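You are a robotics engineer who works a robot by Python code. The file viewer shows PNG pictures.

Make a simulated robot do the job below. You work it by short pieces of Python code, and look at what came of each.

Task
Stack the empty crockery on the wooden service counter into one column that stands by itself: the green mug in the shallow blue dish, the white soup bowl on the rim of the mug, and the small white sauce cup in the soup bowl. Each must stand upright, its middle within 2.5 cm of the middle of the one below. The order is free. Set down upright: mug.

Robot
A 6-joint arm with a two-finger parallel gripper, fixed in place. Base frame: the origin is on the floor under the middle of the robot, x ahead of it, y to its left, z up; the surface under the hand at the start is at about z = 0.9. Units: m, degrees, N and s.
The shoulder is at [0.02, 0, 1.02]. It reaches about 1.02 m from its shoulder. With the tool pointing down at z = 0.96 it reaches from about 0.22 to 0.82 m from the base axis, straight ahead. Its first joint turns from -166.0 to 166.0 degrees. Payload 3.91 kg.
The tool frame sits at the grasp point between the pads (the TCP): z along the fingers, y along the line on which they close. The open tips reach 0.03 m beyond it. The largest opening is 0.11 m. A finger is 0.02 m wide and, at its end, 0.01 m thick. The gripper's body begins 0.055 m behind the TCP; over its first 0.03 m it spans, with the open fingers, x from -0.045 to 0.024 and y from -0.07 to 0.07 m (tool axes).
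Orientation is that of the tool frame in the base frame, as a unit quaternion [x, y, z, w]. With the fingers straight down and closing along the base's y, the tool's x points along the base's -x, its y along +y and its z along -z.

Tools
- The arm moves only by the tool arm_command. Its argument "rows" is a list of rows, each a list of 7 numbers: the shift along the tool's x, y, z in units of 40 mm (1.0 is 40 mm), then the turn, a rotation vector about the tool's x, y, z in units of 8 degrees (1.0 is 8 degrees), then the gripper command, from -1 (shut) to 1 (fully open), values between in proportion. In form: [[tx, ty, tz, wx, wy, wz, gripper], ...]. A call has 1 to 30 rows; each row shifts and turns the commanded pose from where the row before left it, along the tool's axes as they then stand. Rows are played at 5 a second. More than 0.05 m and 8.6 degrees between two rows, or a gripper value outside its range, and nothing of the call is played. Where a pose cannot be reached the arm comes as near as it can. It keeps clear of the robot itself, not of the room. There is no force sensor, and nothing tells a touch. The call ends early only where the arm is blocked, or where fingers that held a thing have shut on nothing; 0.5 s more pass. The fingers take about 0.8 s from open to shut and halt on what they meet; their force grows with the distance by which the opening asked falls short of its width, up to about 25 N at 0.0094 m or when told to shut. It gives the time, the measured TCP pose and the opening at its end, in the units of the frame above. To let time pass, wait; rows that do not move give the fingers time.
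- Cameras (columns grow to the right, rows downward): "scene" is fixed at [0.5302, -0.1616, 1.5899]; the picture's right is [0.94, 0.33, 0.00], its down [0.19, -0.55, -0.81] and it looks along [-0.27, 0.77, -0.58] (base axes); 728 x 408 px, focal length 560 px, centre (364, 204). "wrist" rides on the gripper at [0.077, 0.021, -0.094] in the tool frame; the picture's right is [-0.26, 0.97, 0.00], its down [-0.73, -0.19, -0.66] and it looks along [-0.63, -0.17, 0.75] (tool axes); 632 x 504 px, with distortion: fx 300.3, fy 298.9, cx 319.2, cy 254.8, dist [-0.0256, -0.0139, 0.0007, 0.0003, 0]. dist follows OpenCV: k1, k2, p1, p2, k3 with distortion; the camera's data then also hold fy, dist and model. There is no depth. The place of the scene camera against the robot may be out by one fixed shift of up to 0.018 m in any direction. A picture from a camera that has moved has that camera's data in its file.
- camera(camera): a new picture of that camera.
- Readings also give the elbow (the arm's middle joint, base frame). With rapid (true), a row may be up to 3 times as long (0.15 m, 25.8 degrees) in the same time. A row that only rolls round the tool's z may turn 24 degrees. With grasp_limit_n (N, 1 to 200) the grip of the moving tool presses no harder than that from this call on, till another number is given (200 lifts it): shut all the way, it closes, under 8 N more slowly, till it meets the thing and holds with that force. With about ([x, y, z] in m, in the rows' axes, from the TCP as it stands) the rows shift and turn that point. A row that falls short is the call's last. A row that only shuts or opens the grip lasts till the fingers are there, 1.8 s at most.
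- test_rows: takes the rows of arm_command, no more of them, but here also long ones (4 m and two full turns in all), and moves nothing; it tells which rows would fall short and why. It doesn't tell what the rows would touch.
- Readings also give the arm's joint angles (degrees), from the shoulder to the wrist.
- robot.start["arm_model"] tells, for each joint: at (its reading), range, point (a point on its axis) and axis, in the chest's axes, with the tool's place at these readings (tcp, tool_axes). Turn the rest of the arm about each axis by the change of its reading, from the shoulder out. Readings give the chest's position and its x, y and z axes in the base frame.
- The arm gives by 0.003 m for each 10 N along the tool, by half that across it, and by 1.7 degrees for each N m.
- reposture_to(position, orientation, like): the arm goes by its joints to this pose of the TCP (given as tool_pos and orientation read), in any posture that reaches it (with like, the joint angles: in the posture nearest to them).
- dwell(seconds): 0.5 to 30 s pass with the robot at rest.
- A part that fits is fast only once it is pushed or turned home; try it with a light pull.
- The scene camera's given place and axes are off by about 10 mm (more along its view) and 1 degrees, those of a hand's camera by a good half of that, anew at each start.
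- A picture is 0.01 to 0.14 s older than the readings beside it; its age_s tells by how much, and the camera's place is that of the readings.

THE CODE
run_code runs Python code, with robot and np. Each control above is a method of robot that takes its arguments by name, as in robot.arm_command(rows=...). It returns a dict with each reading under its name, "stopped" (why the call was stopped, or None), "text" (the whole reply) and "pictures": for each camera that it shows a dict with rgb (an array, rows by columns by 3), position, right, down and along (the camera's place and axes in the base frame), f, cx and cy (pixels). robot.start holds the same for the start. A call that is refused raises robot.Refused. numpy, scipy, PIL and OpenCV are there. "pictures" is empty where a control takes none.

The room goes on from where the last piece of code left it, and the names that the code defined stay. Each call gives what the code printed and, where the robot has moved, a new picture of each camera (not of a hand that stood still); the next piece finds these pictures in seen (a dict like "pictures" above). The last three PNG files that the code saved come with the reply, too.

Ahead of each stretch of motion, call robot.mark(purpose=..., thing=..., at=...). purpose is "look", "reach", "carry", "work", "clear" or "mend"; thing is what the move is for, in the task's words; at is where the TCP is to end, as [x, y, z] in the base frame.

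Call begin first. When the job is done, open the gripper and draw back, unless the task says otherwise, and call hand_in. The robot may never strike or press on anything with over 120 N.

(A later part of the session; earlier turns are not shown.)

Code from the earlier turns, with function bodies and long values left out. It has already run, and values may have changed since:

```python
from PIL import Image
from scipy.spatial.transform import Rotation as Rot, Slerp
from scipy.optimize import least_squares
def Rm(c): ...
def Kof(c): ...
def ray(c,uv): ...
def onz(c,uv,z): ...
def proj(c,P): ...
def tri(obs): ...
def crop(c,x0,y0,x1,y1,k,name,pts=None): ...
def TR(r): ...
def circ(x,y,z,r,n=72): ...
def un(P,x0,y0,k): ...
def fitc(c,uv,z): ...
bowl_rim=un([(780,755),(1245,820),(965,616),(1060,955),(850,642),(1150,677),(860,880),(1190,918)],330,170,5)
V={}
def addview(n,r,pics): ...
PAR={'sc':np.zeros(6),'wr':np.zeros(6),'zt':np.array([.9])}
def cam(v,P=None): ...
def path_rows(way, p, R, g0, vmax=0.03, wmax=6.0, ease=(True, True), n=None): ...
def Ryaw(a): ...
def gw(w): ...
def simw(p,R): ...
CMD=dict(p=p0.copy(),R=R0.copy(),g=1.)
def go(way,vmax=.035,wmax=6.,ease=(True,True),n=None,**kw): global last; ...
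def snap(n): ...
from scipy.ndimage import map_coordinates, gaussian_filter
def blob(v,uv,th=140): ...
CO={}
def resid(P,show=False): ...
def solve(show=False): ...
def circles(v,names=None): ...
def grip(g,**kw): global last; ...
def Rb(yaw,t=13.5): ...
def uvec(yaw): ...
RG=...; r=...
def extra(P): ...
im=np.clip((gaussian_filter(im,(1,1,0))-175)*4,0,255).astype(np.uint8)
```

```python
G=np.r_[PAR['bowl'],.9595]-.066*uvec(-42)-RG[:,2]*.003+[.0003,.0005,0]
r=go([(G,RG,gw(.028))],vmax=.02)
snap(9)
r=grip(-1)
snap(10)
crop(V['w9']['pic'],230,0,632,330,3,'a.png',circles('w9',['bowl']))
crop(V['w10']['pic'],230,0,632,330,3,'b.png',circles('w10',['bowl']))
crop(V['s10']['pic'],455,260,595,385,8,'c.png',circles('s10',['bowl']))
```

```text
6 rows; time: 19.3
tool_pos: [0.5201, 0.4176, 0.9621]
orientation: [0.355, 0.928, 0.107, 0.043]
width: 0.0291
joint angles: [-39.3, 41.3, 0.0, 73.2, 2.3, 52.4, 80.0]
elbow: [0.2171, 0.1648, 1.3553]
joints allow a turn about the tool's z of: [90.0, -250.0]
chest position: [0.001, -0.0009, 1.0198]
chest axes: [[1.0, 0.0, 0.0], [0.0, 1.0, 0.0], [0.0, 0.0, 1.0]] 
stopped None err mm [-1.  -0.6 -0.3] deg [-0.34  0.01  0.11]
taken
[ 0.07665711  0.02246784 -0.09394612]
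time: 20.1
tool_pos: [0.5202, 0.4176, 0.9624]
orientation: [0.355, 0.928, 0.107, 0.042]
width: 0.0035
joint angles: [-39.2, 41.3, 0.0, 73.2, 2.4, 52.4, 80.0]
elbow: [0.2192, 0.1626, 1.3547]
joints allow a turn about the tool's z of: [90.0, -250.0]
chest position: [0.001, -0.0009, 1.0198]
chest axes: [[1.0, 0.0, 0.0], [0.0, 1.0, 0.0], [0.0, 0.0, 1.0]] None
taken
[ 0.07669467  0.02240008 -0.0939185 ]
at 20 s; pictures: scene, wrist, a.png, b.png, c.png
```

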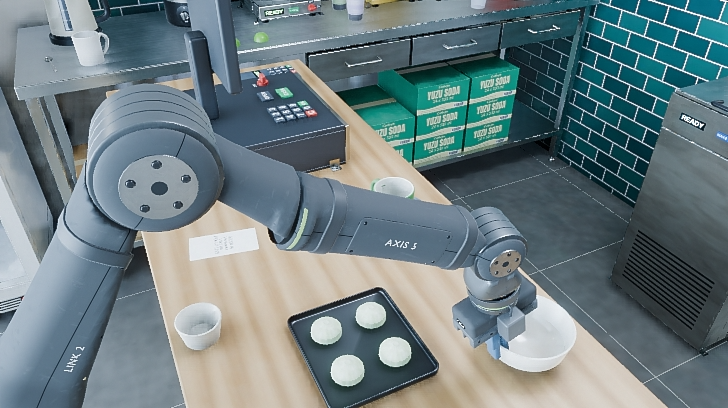

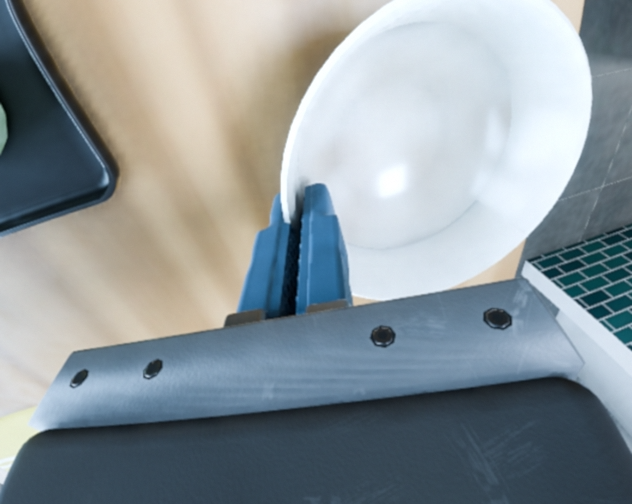

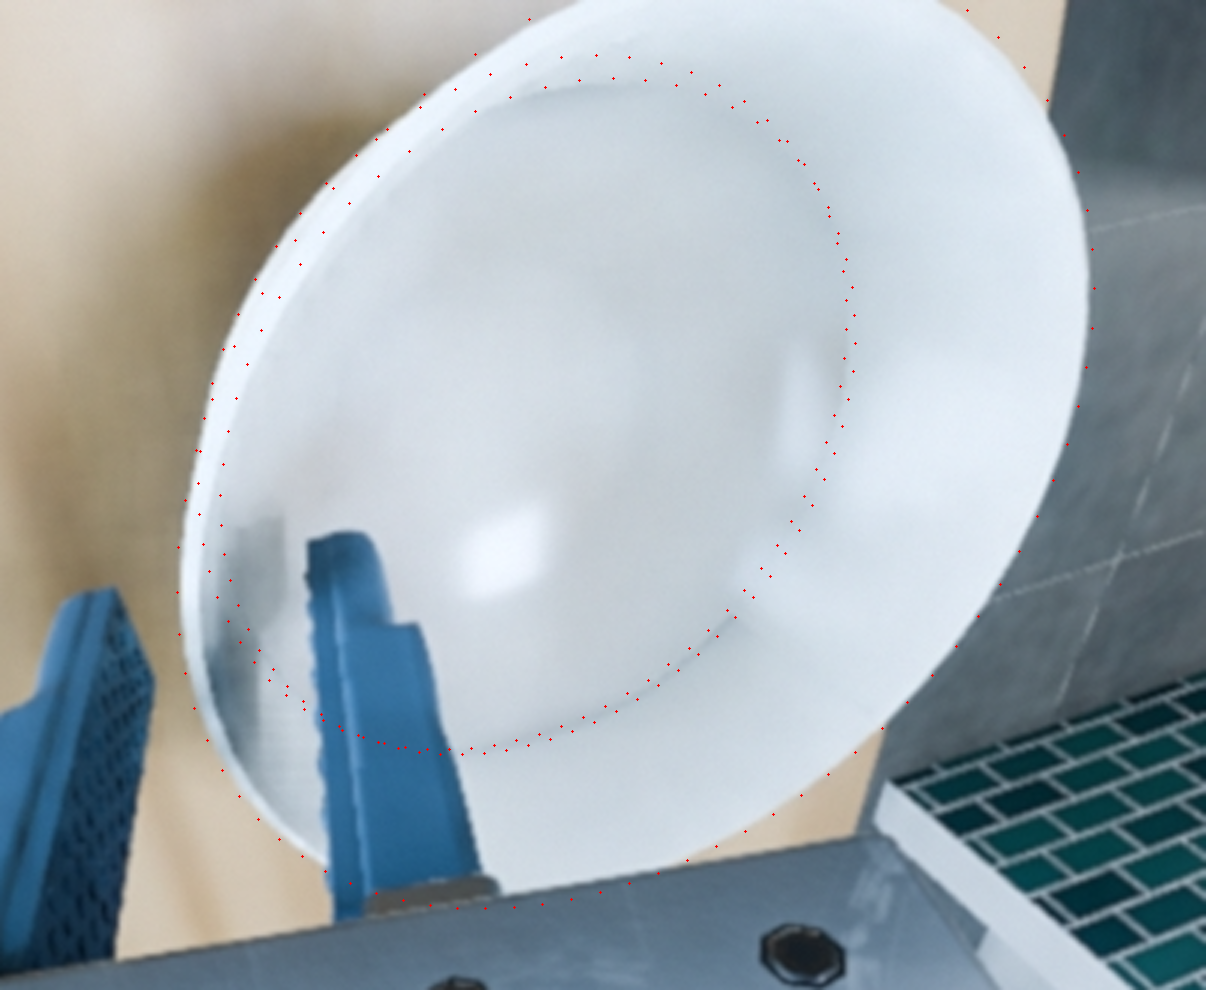

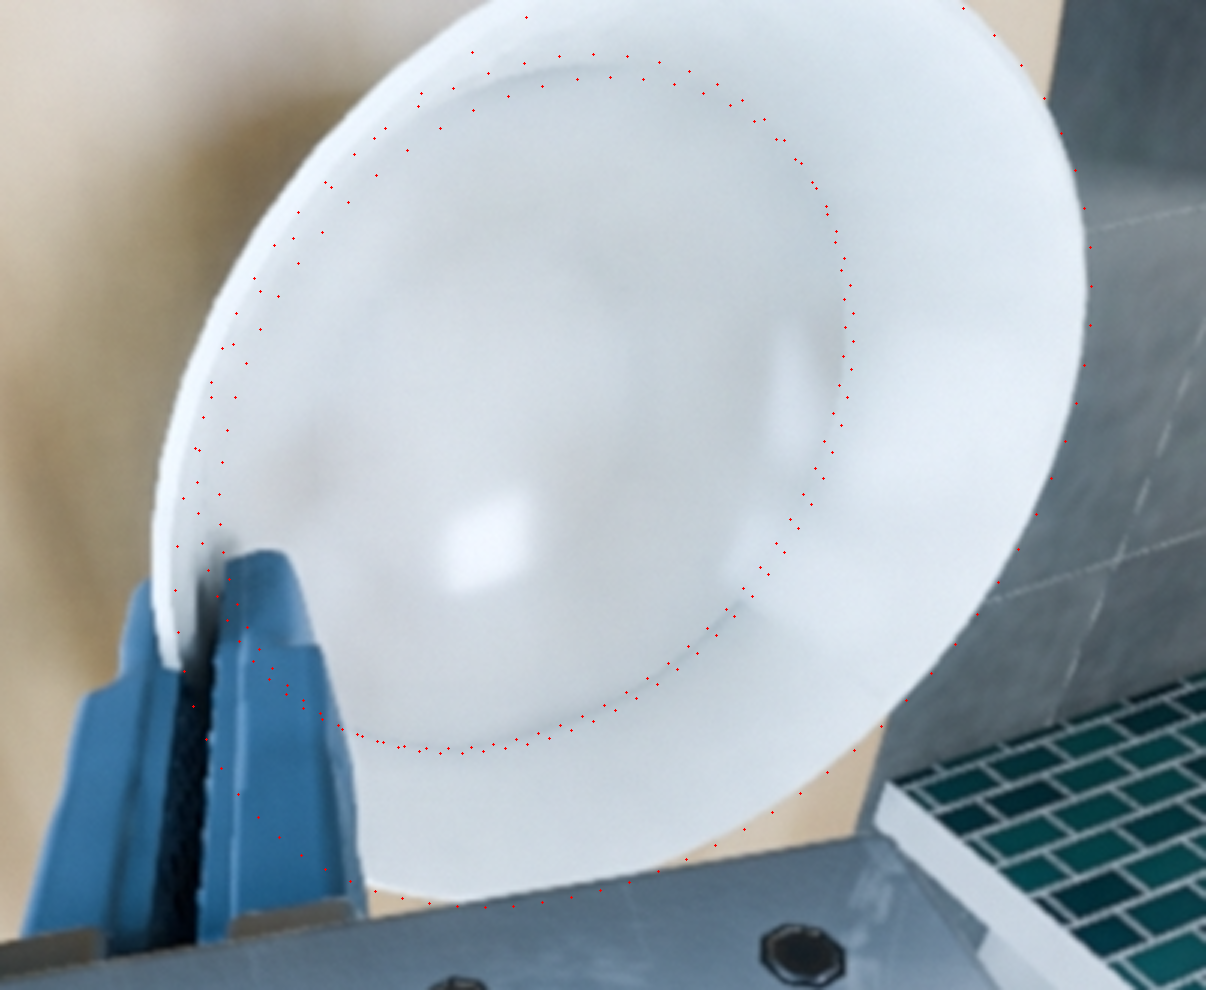

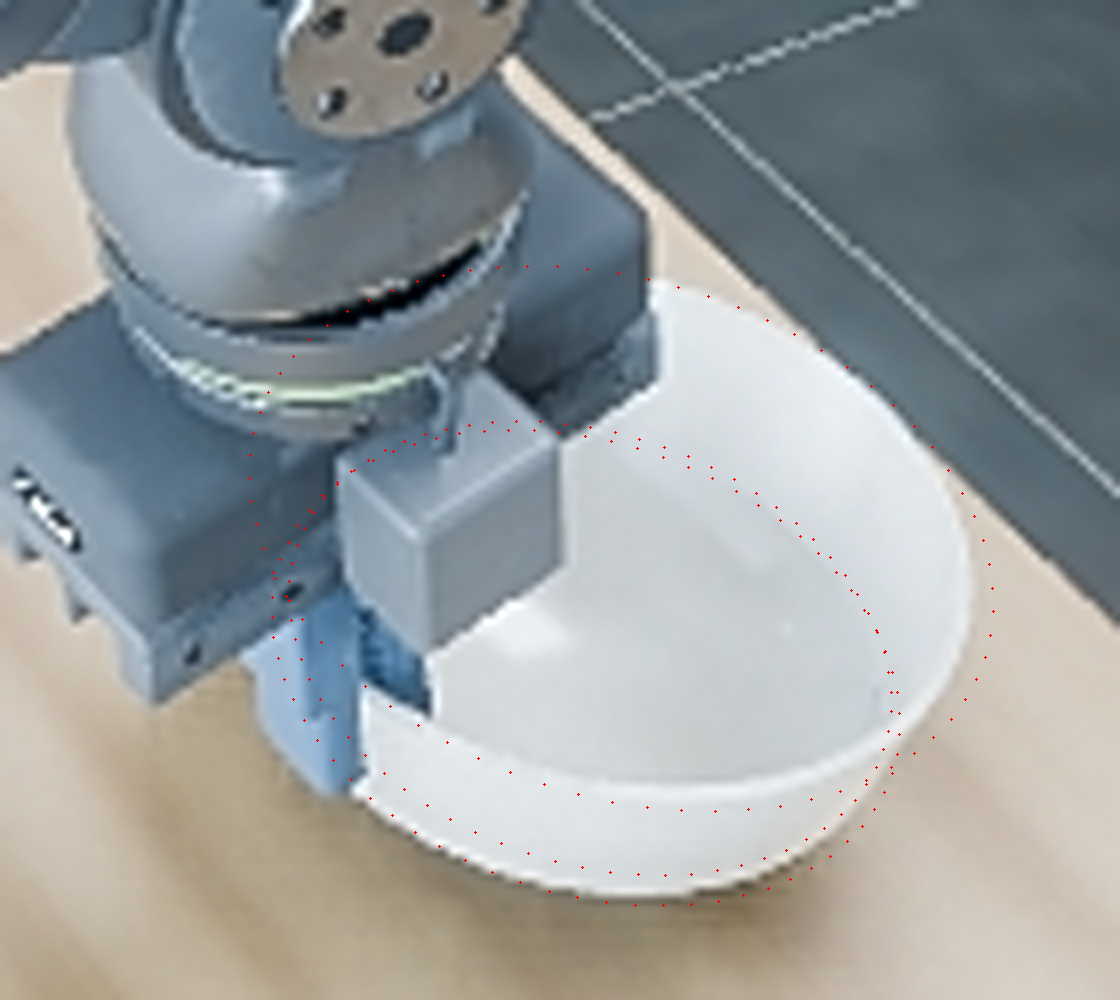

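```python
M=np.r_[PAR['mug2'],PAR['mug2.rim'][0]]
robot.mark(purpose='carry',thing='white soup bowl',at=(M+[0,0,.06]-.066*uvec(-30)).round(4).tolist())
r=go([(G+[0,0,.04],RG,-1),(G+[-.03,.03,.105],Rb(-40),-1),(G+[-.09,.08,.13],Rb(-38),-1)],vmax=.024)
snap(11)
def circ3(c,n,r,N=90):
    n=np.array(n)/np.linalg.norm(n); a=np.cross(n,[0,1,0]); a/=np.linalg.norm(a); b=np.cross(n,a)
    t=np.linspace(0,2*np.pi,N,endpoint=False); return np.array(c)+r*(np.outer(np.cos(t),a)+np.outer(np.sin(t),b))
crop(V['w11']['pic'],230,0,632,330,3,'b.png')
crop(V['s11']['pic'],380,150,520,290,8,'c.png')
```

```text
11 rows; time: 22.9
tool_pos: [0.432, 0.4965, 1.0919]
orientation: [0.325, 0.938, 0.111, 0.038]
width: 0.0035
joint angles: [-50.3, 33.7, 0.0, 65.6, 0.3, 67.3, 88.5]
elbow: [0.1532, 0.1599, 1.3849]
joints allow a turn about the tool's z of: [80.0, -260.0]
chest position: [0.001, -0.0008, 1.0198]
chest axes: [[1.0, 0.0, -0.0001], [0.0, 1.0, -0.0001], [0.0001, 0.0001, 1.0]] 
stopped None err mm [ 0.9 -1.7 -0.5] deg [ 0.02  0.05 -0.21]
taken
[ 0.07824286  0.02169141 -0.09458175]
at 23 s; pictures: scene, wrist, b.png, c.png
```

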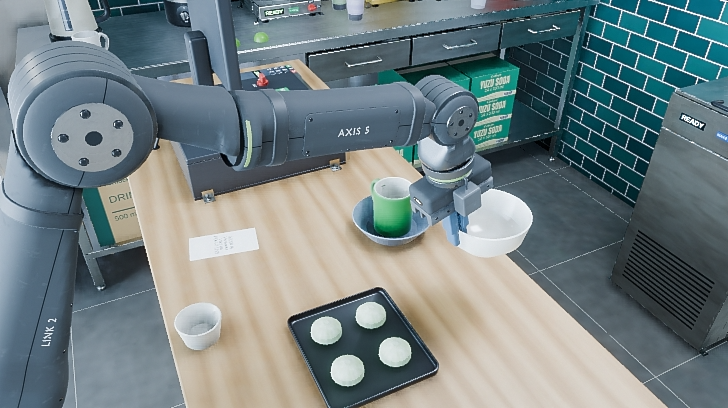

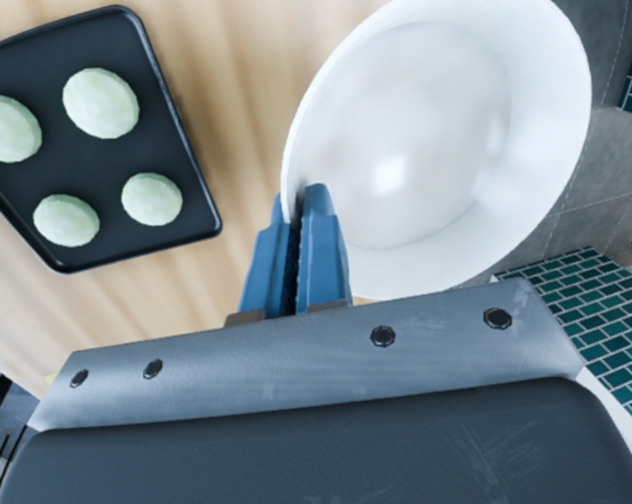

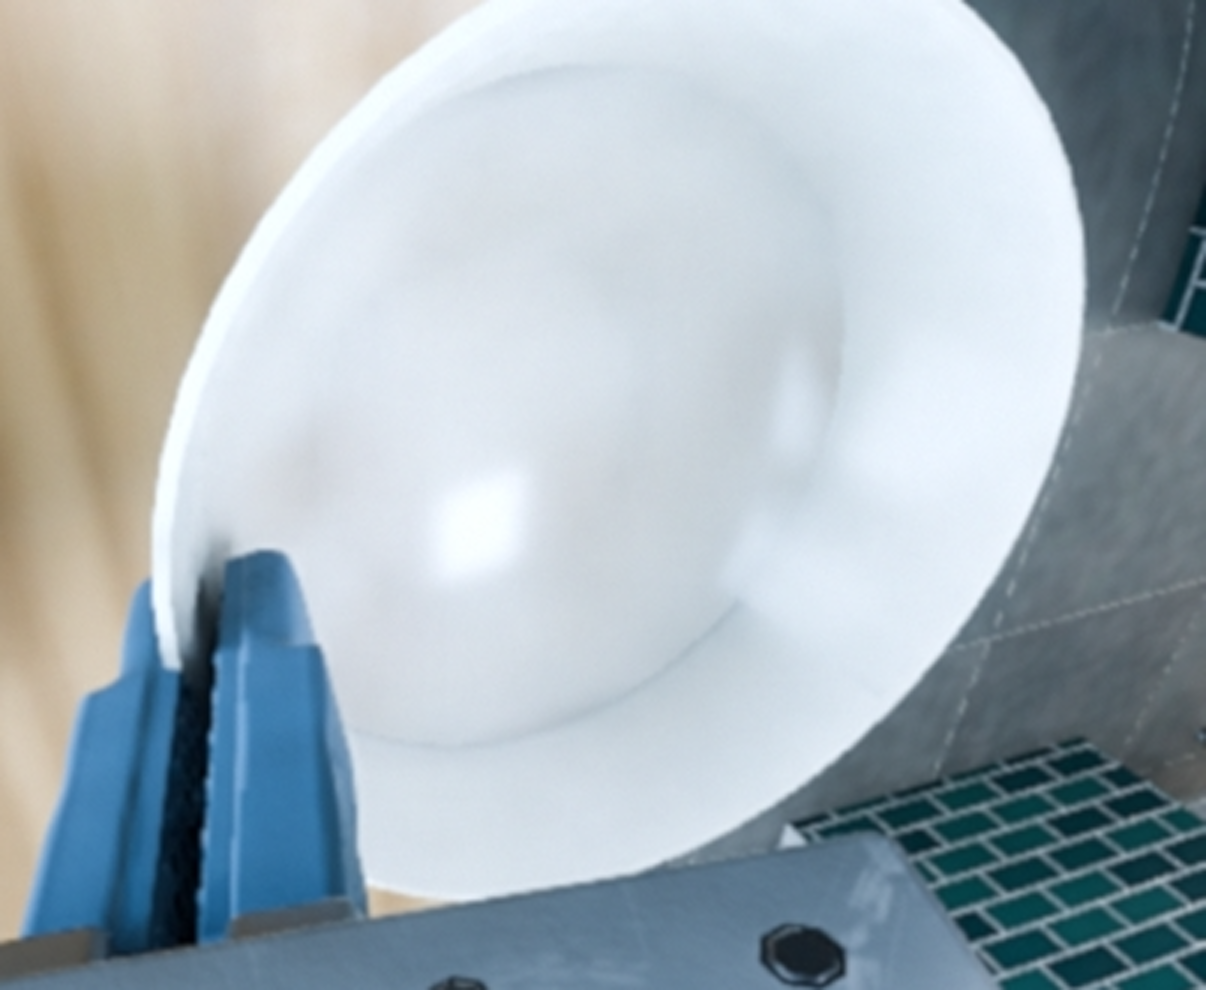

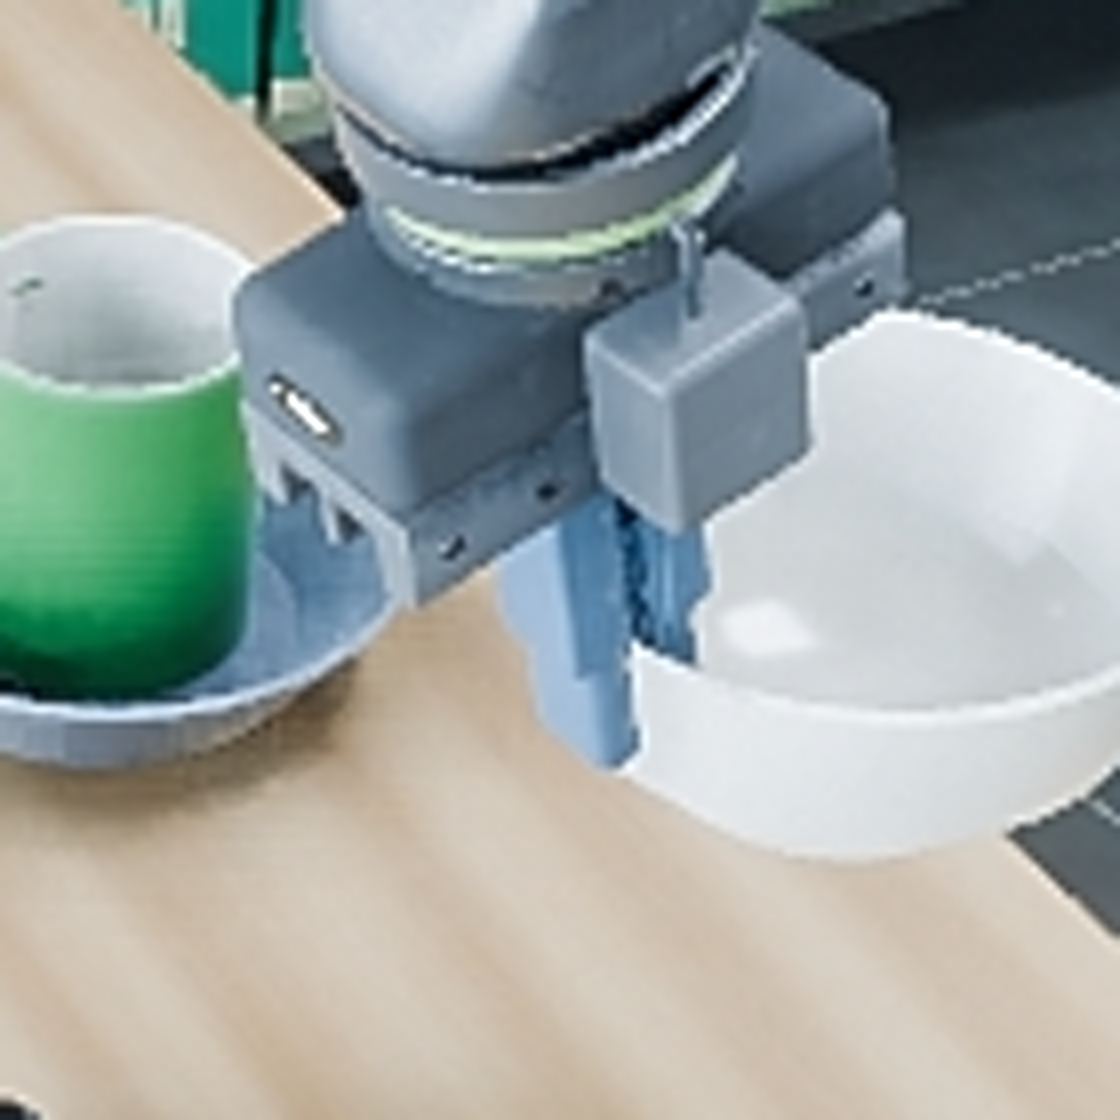

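```python
def edge_refine(v,uv,cen,hw=3):
    im=gaussian_filter(V[v]['pic']['rgb'].astype(float),(.6,.6,0)); out=[]
    for p,n in zip(uv,cen):
        t=np.arange(-hw,hw+.01,.1); q=p+np.outer(t,n)
        pr=np.stack([map_coordinates(im[...,k],[q[:,1],q[:,0]],order=3,mode='nearest',prefilter=False) for k in range(3)],1)
        g=np.linalg.norm(np.gradient(pr,axis=0),axis=1); out.append(q[g.argmax()])
    return np.array(out)
def cdist(c,X,uv):
    P=proj(c,X); T=np.roll(P,-1,0)-np.roll(P,1,0); T/=np.linalg.norm(T,axis=1,keepdims=True); N=np.c_[T[:,1],-T[:,0]]
    i=np.linalg.norm(uv[:,None]-P[None],axis=2).argmin(1)
    return ((uv-P[i])*N[i]).sum(1),N[i]
def fit3(obs,c0,r,refine=True):
    f=lambda q:np.concatenate([cdist(cam(v),circ3(q[:3],[q[3],q[4],1],r,720),uv)[0] for v,uv in obs])
    q=least_squares(f,[*c0,0,0],x_scale=[.001]*3+[.01]*2,diff_step=None).x
    if refine:
        obs=[(v,edge_refine(v,uv,cdist(cam(v),circ3(q[:3],[q[3],q[4],1],r,720),uv)[1],2.5) if v[0]=='w' else uv) for v,uv in obs]
    R=least_squares(f,q,x_scale=[.001]*3+[.01]*2,loss='soft_l1',f_scale=.5); q=R.x
    print('c',q[:3].round(4),'lean deg',np.degrees(q[3:]).round(2),'rms',np.sqrt((R.fun**2).mean()).round(2))
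    return q[:3],np.array([q[3],q[4],1])/np.linalg.norm([q[3],q[4],1])
u9=un([(560,10),(480,60),(400,122),(320,195),(255,283),(213,385),(190,495),(181,595),(192,685),(230,770),(300,848),(700,853),(790,797),(870,737),(960,642),(1020,550),(1065,440),(1088,300),(1078,190),(1035,95),(970,22)],230,0,3)
u11=un([(470,10),(390,72),(310,155),(245,250),(195,350),(165,450),(153,540),(400,889),(700,850),(780,808),(870,730),(950,650),(1015,550),(1062,440),(1086,300),(1075,190),(1035,95),(980,18)],230,0,3)
c9,n9=fit3([('w9',u9)],[.565,.467,.96],.068)
c10,n10=fit3([('w10',u11)],[.565,.467,.96],.068)
c11,n11=fit3([('w11',u11)],[.47,.55,1.09],.068)
def wp(v): return V[v]['pic']['position']-V[v]['R']@[.077,.021,-.094]
for v,c,n in(('w9',c9,n9),('w10',c10,n10),('w11',c11,n11)): print(V[v]['R'].T@(c-wp(v)),np.degrees(np.arcsin(V[v]['R'].T@n)))
cs=cam('s11')
crop(V['s11']['pic'],440,175,545,270,11,'c.png',[(proj(cs,circ3(c11,n11,.068)),(255,0,0)),(proj(cs,circ3(c11-.0374*n11,n11,.059)),(0,0,255)),(proj(cs,circ3(c11-.059*n11,n11,.03)),(0,160,0))])
crop(V['s11']['pic'],440,175,545,270,11,'b.png')
```

```text
c [0.5661 0.4672 0.9578] lean deg [-0.75 -0.14] rms 1.66
c [0.5623 0.4672 0.959 ] lean deg [-1.51 -0.27] rms 0.78
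c [0.4688 0.549  1.0889] lean deg [-1.23 -0.45] rms 0.11
[-0.00077343  0.06345497  0.01960222] [  0.24428856  12.63054915 -77.36701038]
[0.00208329 0.06108928 0.01807519] [  0.83238908  11.98434898 -77.98591978]
[0.00235501 0.06084173 0.01841066] [  0.73809661  12.35844187 -77.61883911]
at 23 s; pictures: c.png, b.png
```

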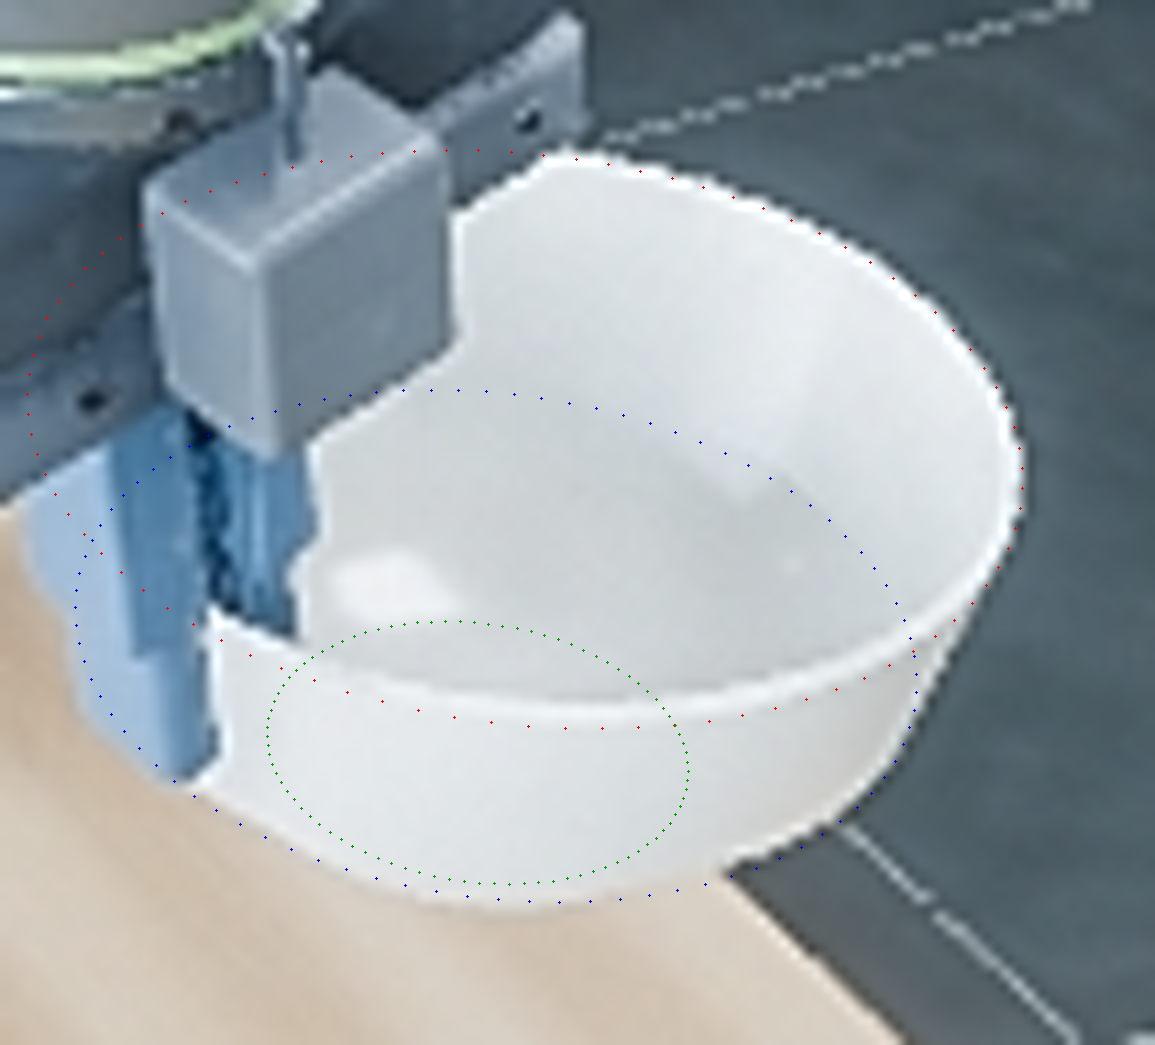

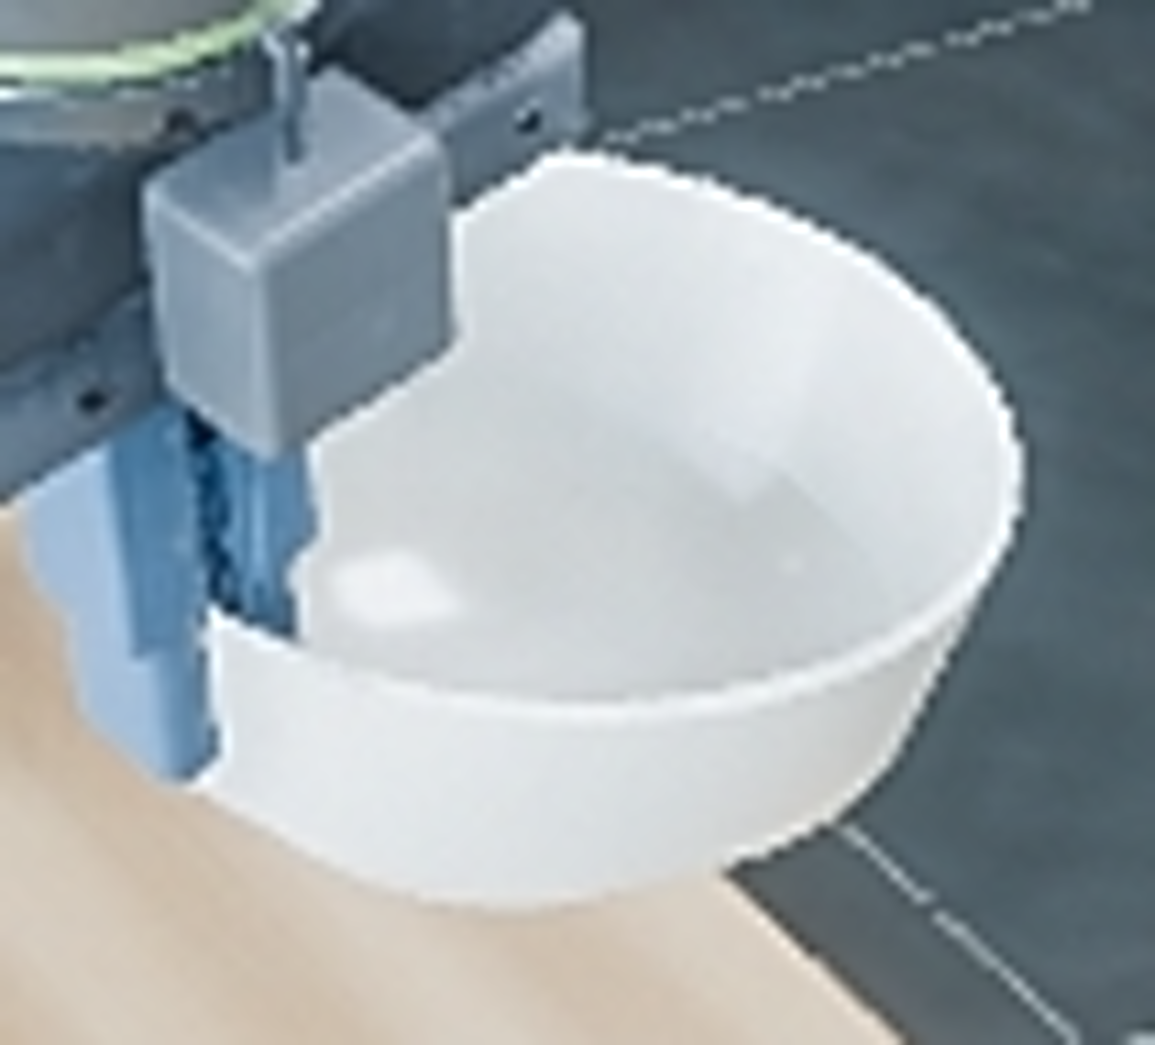

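```python
us=un([(570,146),(690,176),(800,215),(900,270),(980,345),(1020,420),(1027,480),(1010,550),(900,655),(780,700),(620,724),(480,712),(350,682)],440,175,11)
fit3([('w9',u9)],[.565,.467,.96],.068,False)
fit3([('w10',u11)],[.565,.467,.96],.068,False)
fit3([('s11',us)],c11,.068,False)
for rr in(.0675,.068,.0685):
    c11,n11=fit3([('w11',u11),('s11',us)],[.47,.55,1.09],rr)
    fit3([('w9',u9[[0,1,2,3,4,5,6,7,8,9,10,11,12,14,15,16,17,18,20]]),('s0',bowl_rim)],[.565,.467,.96],rr)
c11,n11=fit3([('w11',u11),('s11',us)],[.47,.55,1.09],.068)
ub=un([(340,872),(400,896),(460,909),(520,912),(580,907),(640,896)],440,175,11)
for h in(.058,.059,.06):
    print(h,least_squares(lambda q:cdist(cs,circ3(c11-h*n11,n11,q[0],720),ub)[0],[.036],x_scale=.001).x)
R11=V['w11']['R']; cT=R11.T@(c11-wp('w11')); nT=R11.T@n11
print(cT,np.degrees(np.arcsin(nT)),wp('w11'),CMD['p'])
crop(V['s11']['pic'],345,165,440,255,11,'b.png',circles('s11',['mug2','dish']))
```

```text
c [0.5663 0.4671 0.958 ] lean deg [-0.73 -0.4 ] rms 1.31
c [0.5627 0.4676 0.9582] lean deg [-2.39 -0.05] rms 0.51
c [0.4693 0.5498 1.0899] lean deg [-1.06 -0.62] rms 0.14
c [0.4681 0.549  1.0896] lean deg [-1.27 -0.52] rms 0.53
c [0.5654 0.4673 0.9589] lean deg [-0.69  0.18] rms 1.5
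c [0.4687 0.5491 1.089 ] lean deg [-1.2 -0.3] rms 0.45
c [0.566  0.4673 0.9583] lean deg [-0.65  0.34] rms 1.55
c [0.4693 0.5491 1.0885] lean deg [-1.06 -0.14] rms 0.59
c [0.5667 0.4673 0.9576] lean deg [-0.63  0.38] rms 1.64
c [0.4687 0.5491 1.089 ] lean deg [-1.2 -0.3] rms 0.45
0.058 [0.03760907]
0.059 [0.03653519]
0.06 [0.03547155]
[0.00242108 0.06091271 0.01828851] [  0.80098451  12.50194801 -77.47158796] [0.43135602 0.49769018 1.09262797] [0.43105254 0.49815871 1.09241711]
at 23 s; pictures: b.png
```

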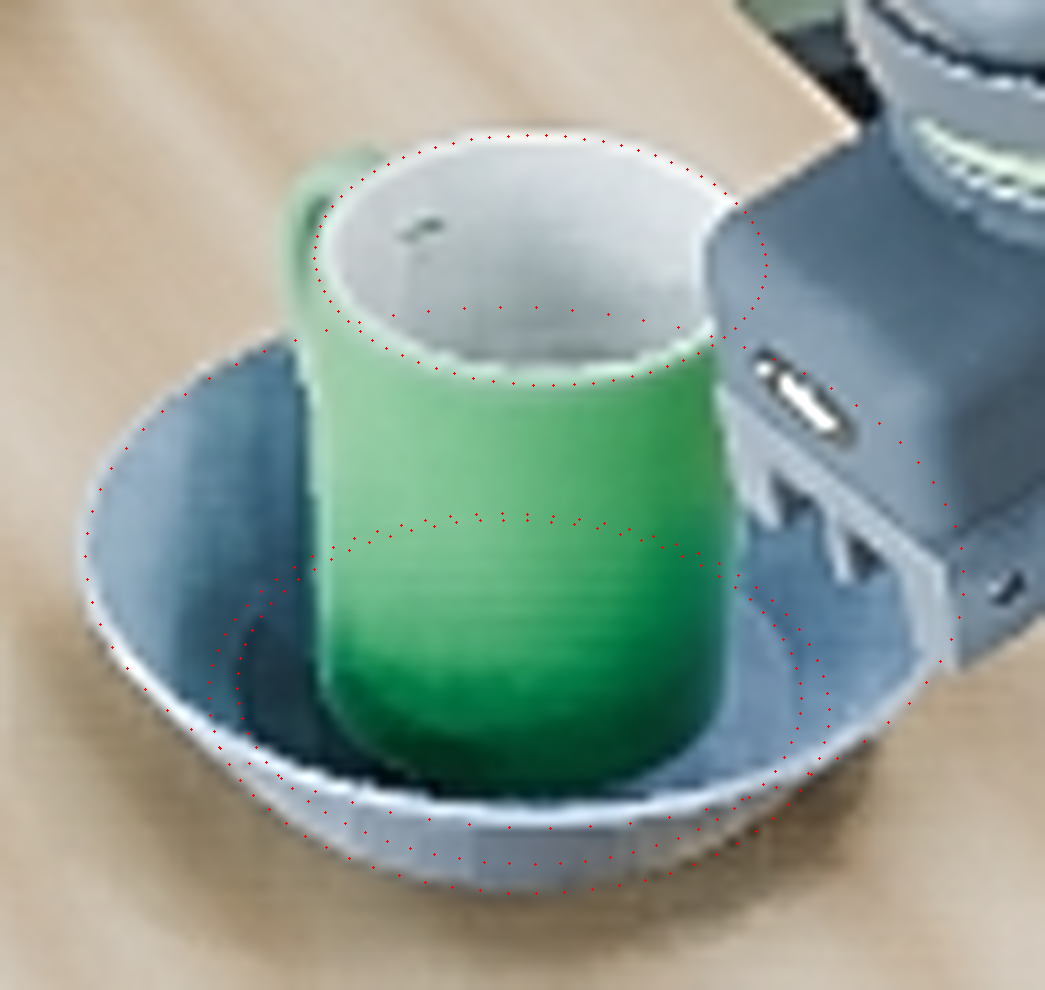

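```python
def level(R,nT):
    n=R@nT; ax=np.cross(n,[0,0,1]); return Rot.from_rotvec(ax/np.linalg.norm(ax)*np.arcsin(np.linalg.norm(ax))).as_matrix()@R
RP=level(Rb(-30),nT)
PP=np.array([.2775,.7002,.999+.059])-RP@cT
print(PP)
r=go([(PP+[.012,-.01,.034],RP,-1),(PP+[0,0,.012],RP,-1)],vmax=.026)
snap(12)
R12=V['w12']['R']; print(wp('w12'),CMD['p'])
c12,n12=fit3([('w12',u11)],wp('w12')+R12@cT,.068)
print('base',c12-.059*n12)
cs=cam('s12')
crop(V['s12']['pic'],335,125,445,255,9,'c.png',[(proj(cs,circ3(c12,n12,.068)),(255,0,0)),(proj(cs,circ3(c12-.059*n12,n12,.0365)),(0,0,255))]+circles('s12',['mug2']))
crop(V['w12']['pic'],200,0,632,330,3,'b.png',circles('w12',['mug2','dish']))
```

```text
[0.24793247 0.64403076 1.06263324]
12 rows; time: 25.7
tool_pos: [0.2477, 0.6443, 1.0746]
orientation: [0.258, 0.96, 0.107, 0.022]
width: 0.0035
joint angles: [-71.0, 40.0, 0.0, 58.1, -1.7, 69.5, 101.4]
elbow: [0.0994, 0.232, 1.3622]
joints allow a turn about the tool's z of: [70.0, -270.0]
chest position: [0.001, -0.0009, 1.0198]
chest axes: [[1.0, 0.0, 0.0], [0.0, 1.0, 0.0], [0.0, 0.0, 1.0]] 
stopped None err mm [-0.2  0.3 -0. ] deg [-0.01 -0.06  0.  ]
taken
[ 0.07585317  0.02092183 -0.09525399]
[0.24853252 0.64341723 1.07579225] [0.24793247 0.64403076 1.07463324]
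c [0.278  0.6997 1.071 ] lean deg [-0.08 -0.3 ] rms 0.16
base [0.27804288 0.70003573 1.01203023]
at 26 s; pictures: scene, wrist, c.png, b.png
```

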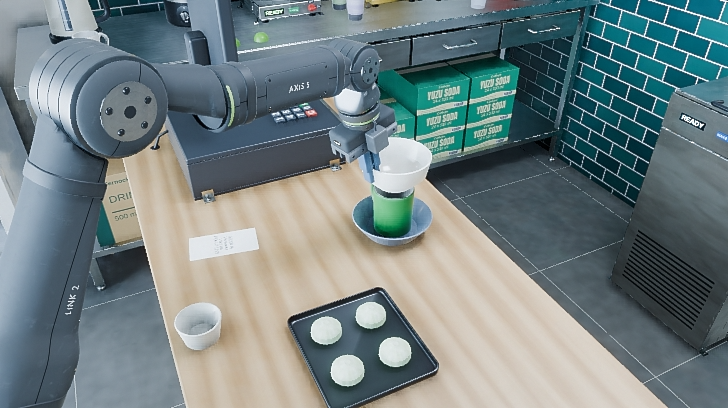

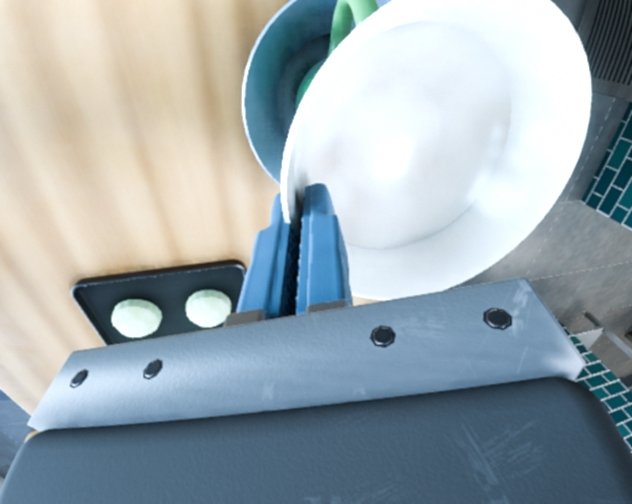

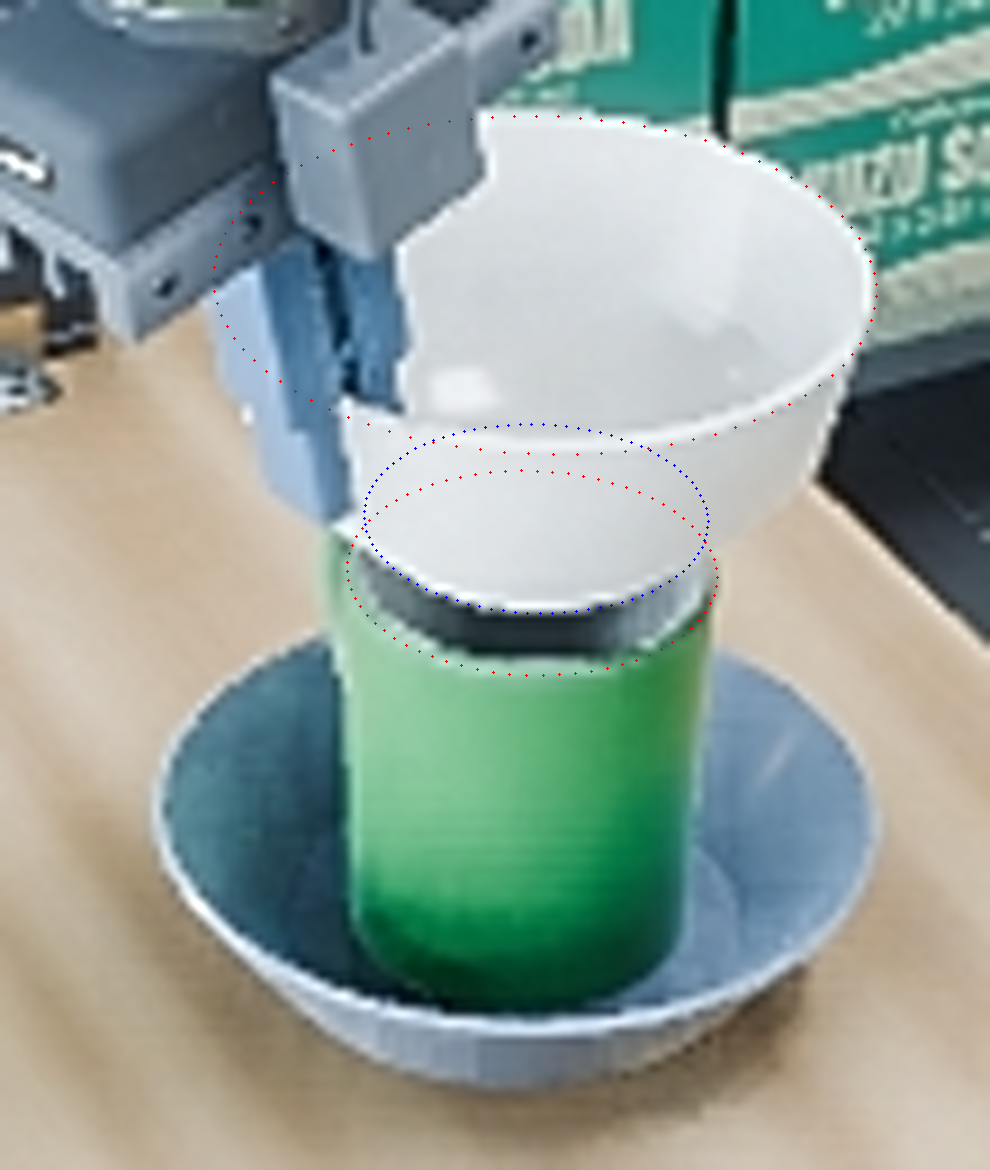

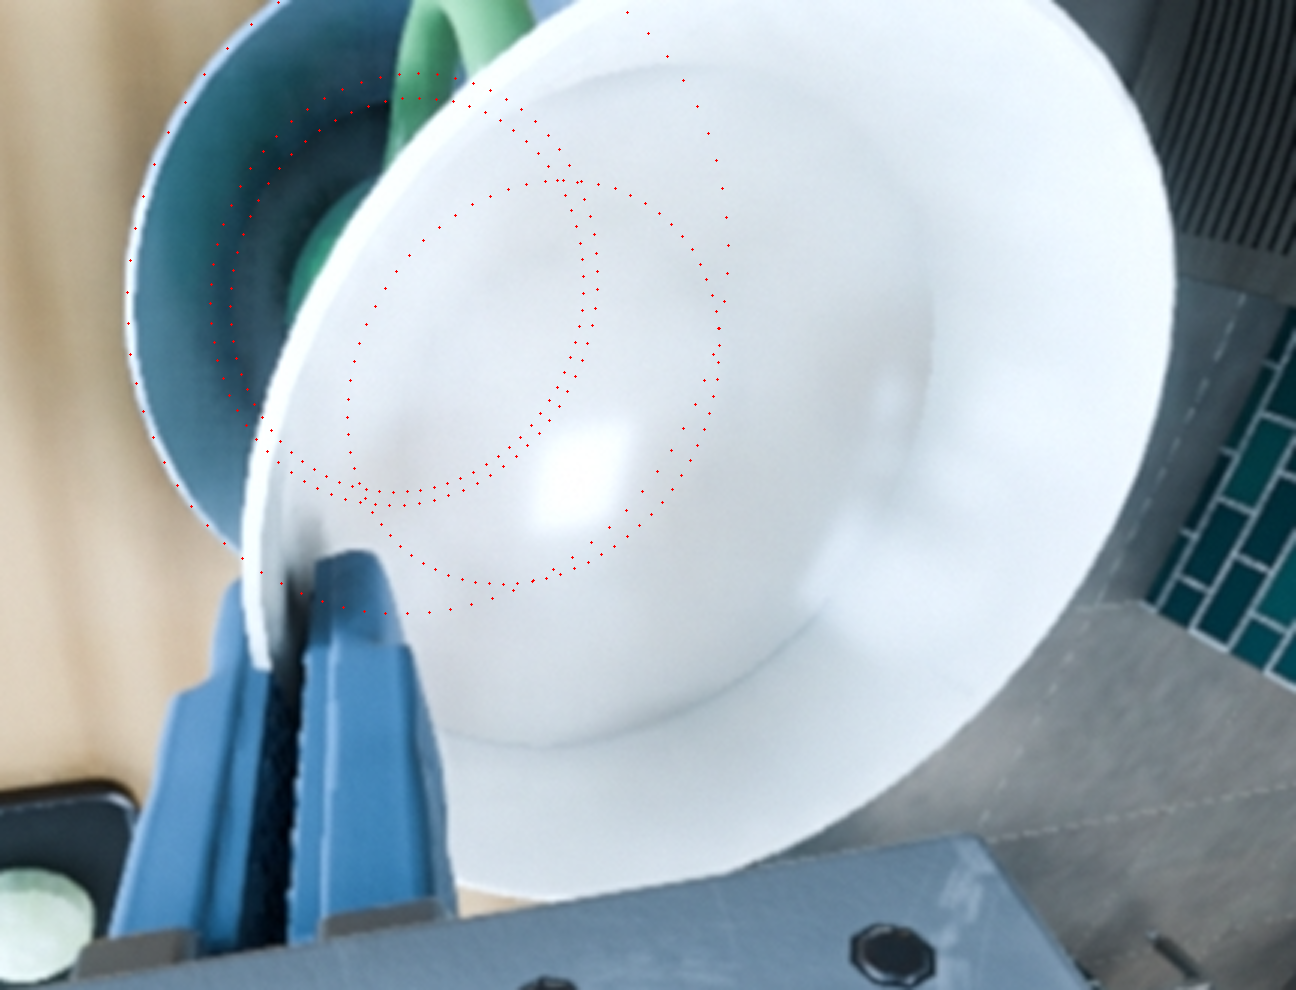

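```python
r=go([(PP+[-.0002,0,-.002],RP,-1)],vmax=.006)
snap(13)
R13=V['w13']['R']; print(wp('w13'),CMD['p'])
c13,n13=fit3([('w13',u11)],wp('w13')+R13@cT,.068)
print('base',c13-.059*n13, R13.T@(c13-wp('w13')),R12.T@(c12-wp('w12')))
crop(V['s13']['pic'],335,125,445,255,9,'c.png')
```

```text
5 rows; time: 26.8
tool_pos: [0.2462, 0.6436, 1.0624]
orientation: [0.259, 0.96, 0.109, 0.022]
width: 0.0035
joint angles: [-71.1, 40.2, 0.0, 59.6, -1.7, 67.6, 101.6]
elbow: [0.1009, 0.2328, 1.3586]
joints allow a turn about the tool's z of: [70.0, -270.0]
chest position: [0.001, -0.001, 1.0198]
chest axes: [[1.0, 0.0, 0.0], [0.0, 1.0, 0.0001], [0.0, -0.0001, 1.0]] 
stopped None err mm [-1.5 -0.4  1.8] deg [ 0.21 -0.11 -0.1 ]
taken
[ 0.07590009  0.02139464 -0.09402822]
[0.2473428  0.64337514 1.06249889] [0.24773247 0.64403076 1.06063324]
c [0.2771 0.6997 1.0582] lean deg [-0.27 -0.42] rms 0.14
base [0.27740818 0.70014594 0.99919398] [0.00243226 0.0611526  0.01827398] [0.00261004 0.06093584 0.01844602]
at 27 s; pictures: scene, wrist, c.png
```

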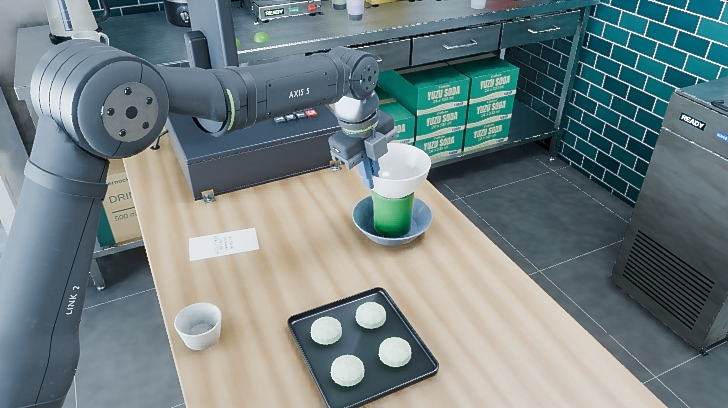

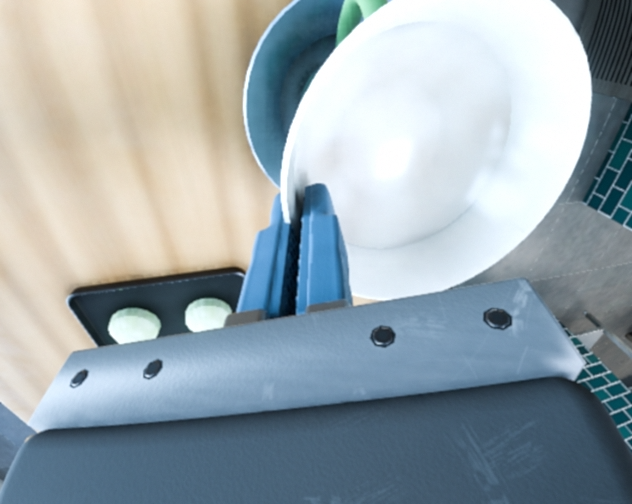

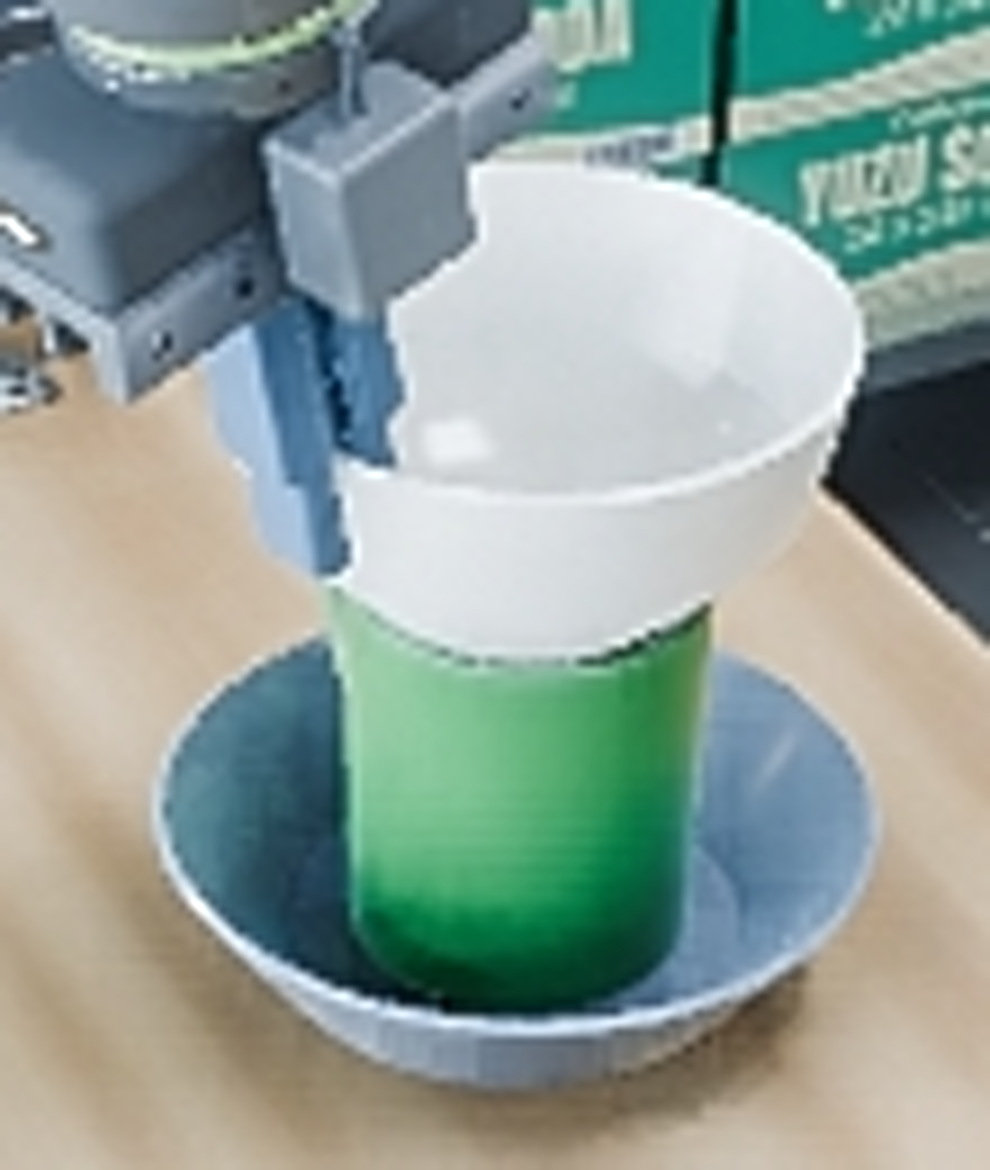

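```python
robot.mark(purpose='clear',thing='white soup bowl',at=(PP-RP[:,2]*.055).round(4).tolist())
r=grip(gw(.03)); snap(14)
c14,n14=fit3([('w14',u11)],c13,.068)
print('base',c14-.059*n14)
crop(V['s14']['pic'],335,125,445,255,9,'c.png')
crop(V['w14']['pic'],200,0,632,330,3,'b.png',[(proj(cam('w14'),circ3(c14,n14,.068)),(255,0,0))])
```

```text
time: 27.6
tool_pos: [0.2466, 0.6436, 1.0583]
orientation: [0.258, 0.96, 0.109, 0.022]
width: 0.0296
joint angles: [-71.1, 40.2, 0.0, 60.0, -1.9, 67.2, 101.7]
elbow: [0.0995, 0.2339, 1.3594]
joints allow a turn about the tool's z of: [70.0, -270.0]
chest position: [0.001, -0.0009, 1.0198]
chest axes: [[1.0, 0.0, 0.0], [0.0, 1.0, 0.0], [0.0, 0.0, 1.0]] None
taken
[ 0.07747676  0.02055336 -0.09533976]
c [0.2763 0.7009 1.0547] lean deg [-0.78 -0.44] rms 0.61
base [0.27706384 0.70131534 0.99574835]
at 28 s; pictures: scene, wrist, c.png, b.png
```

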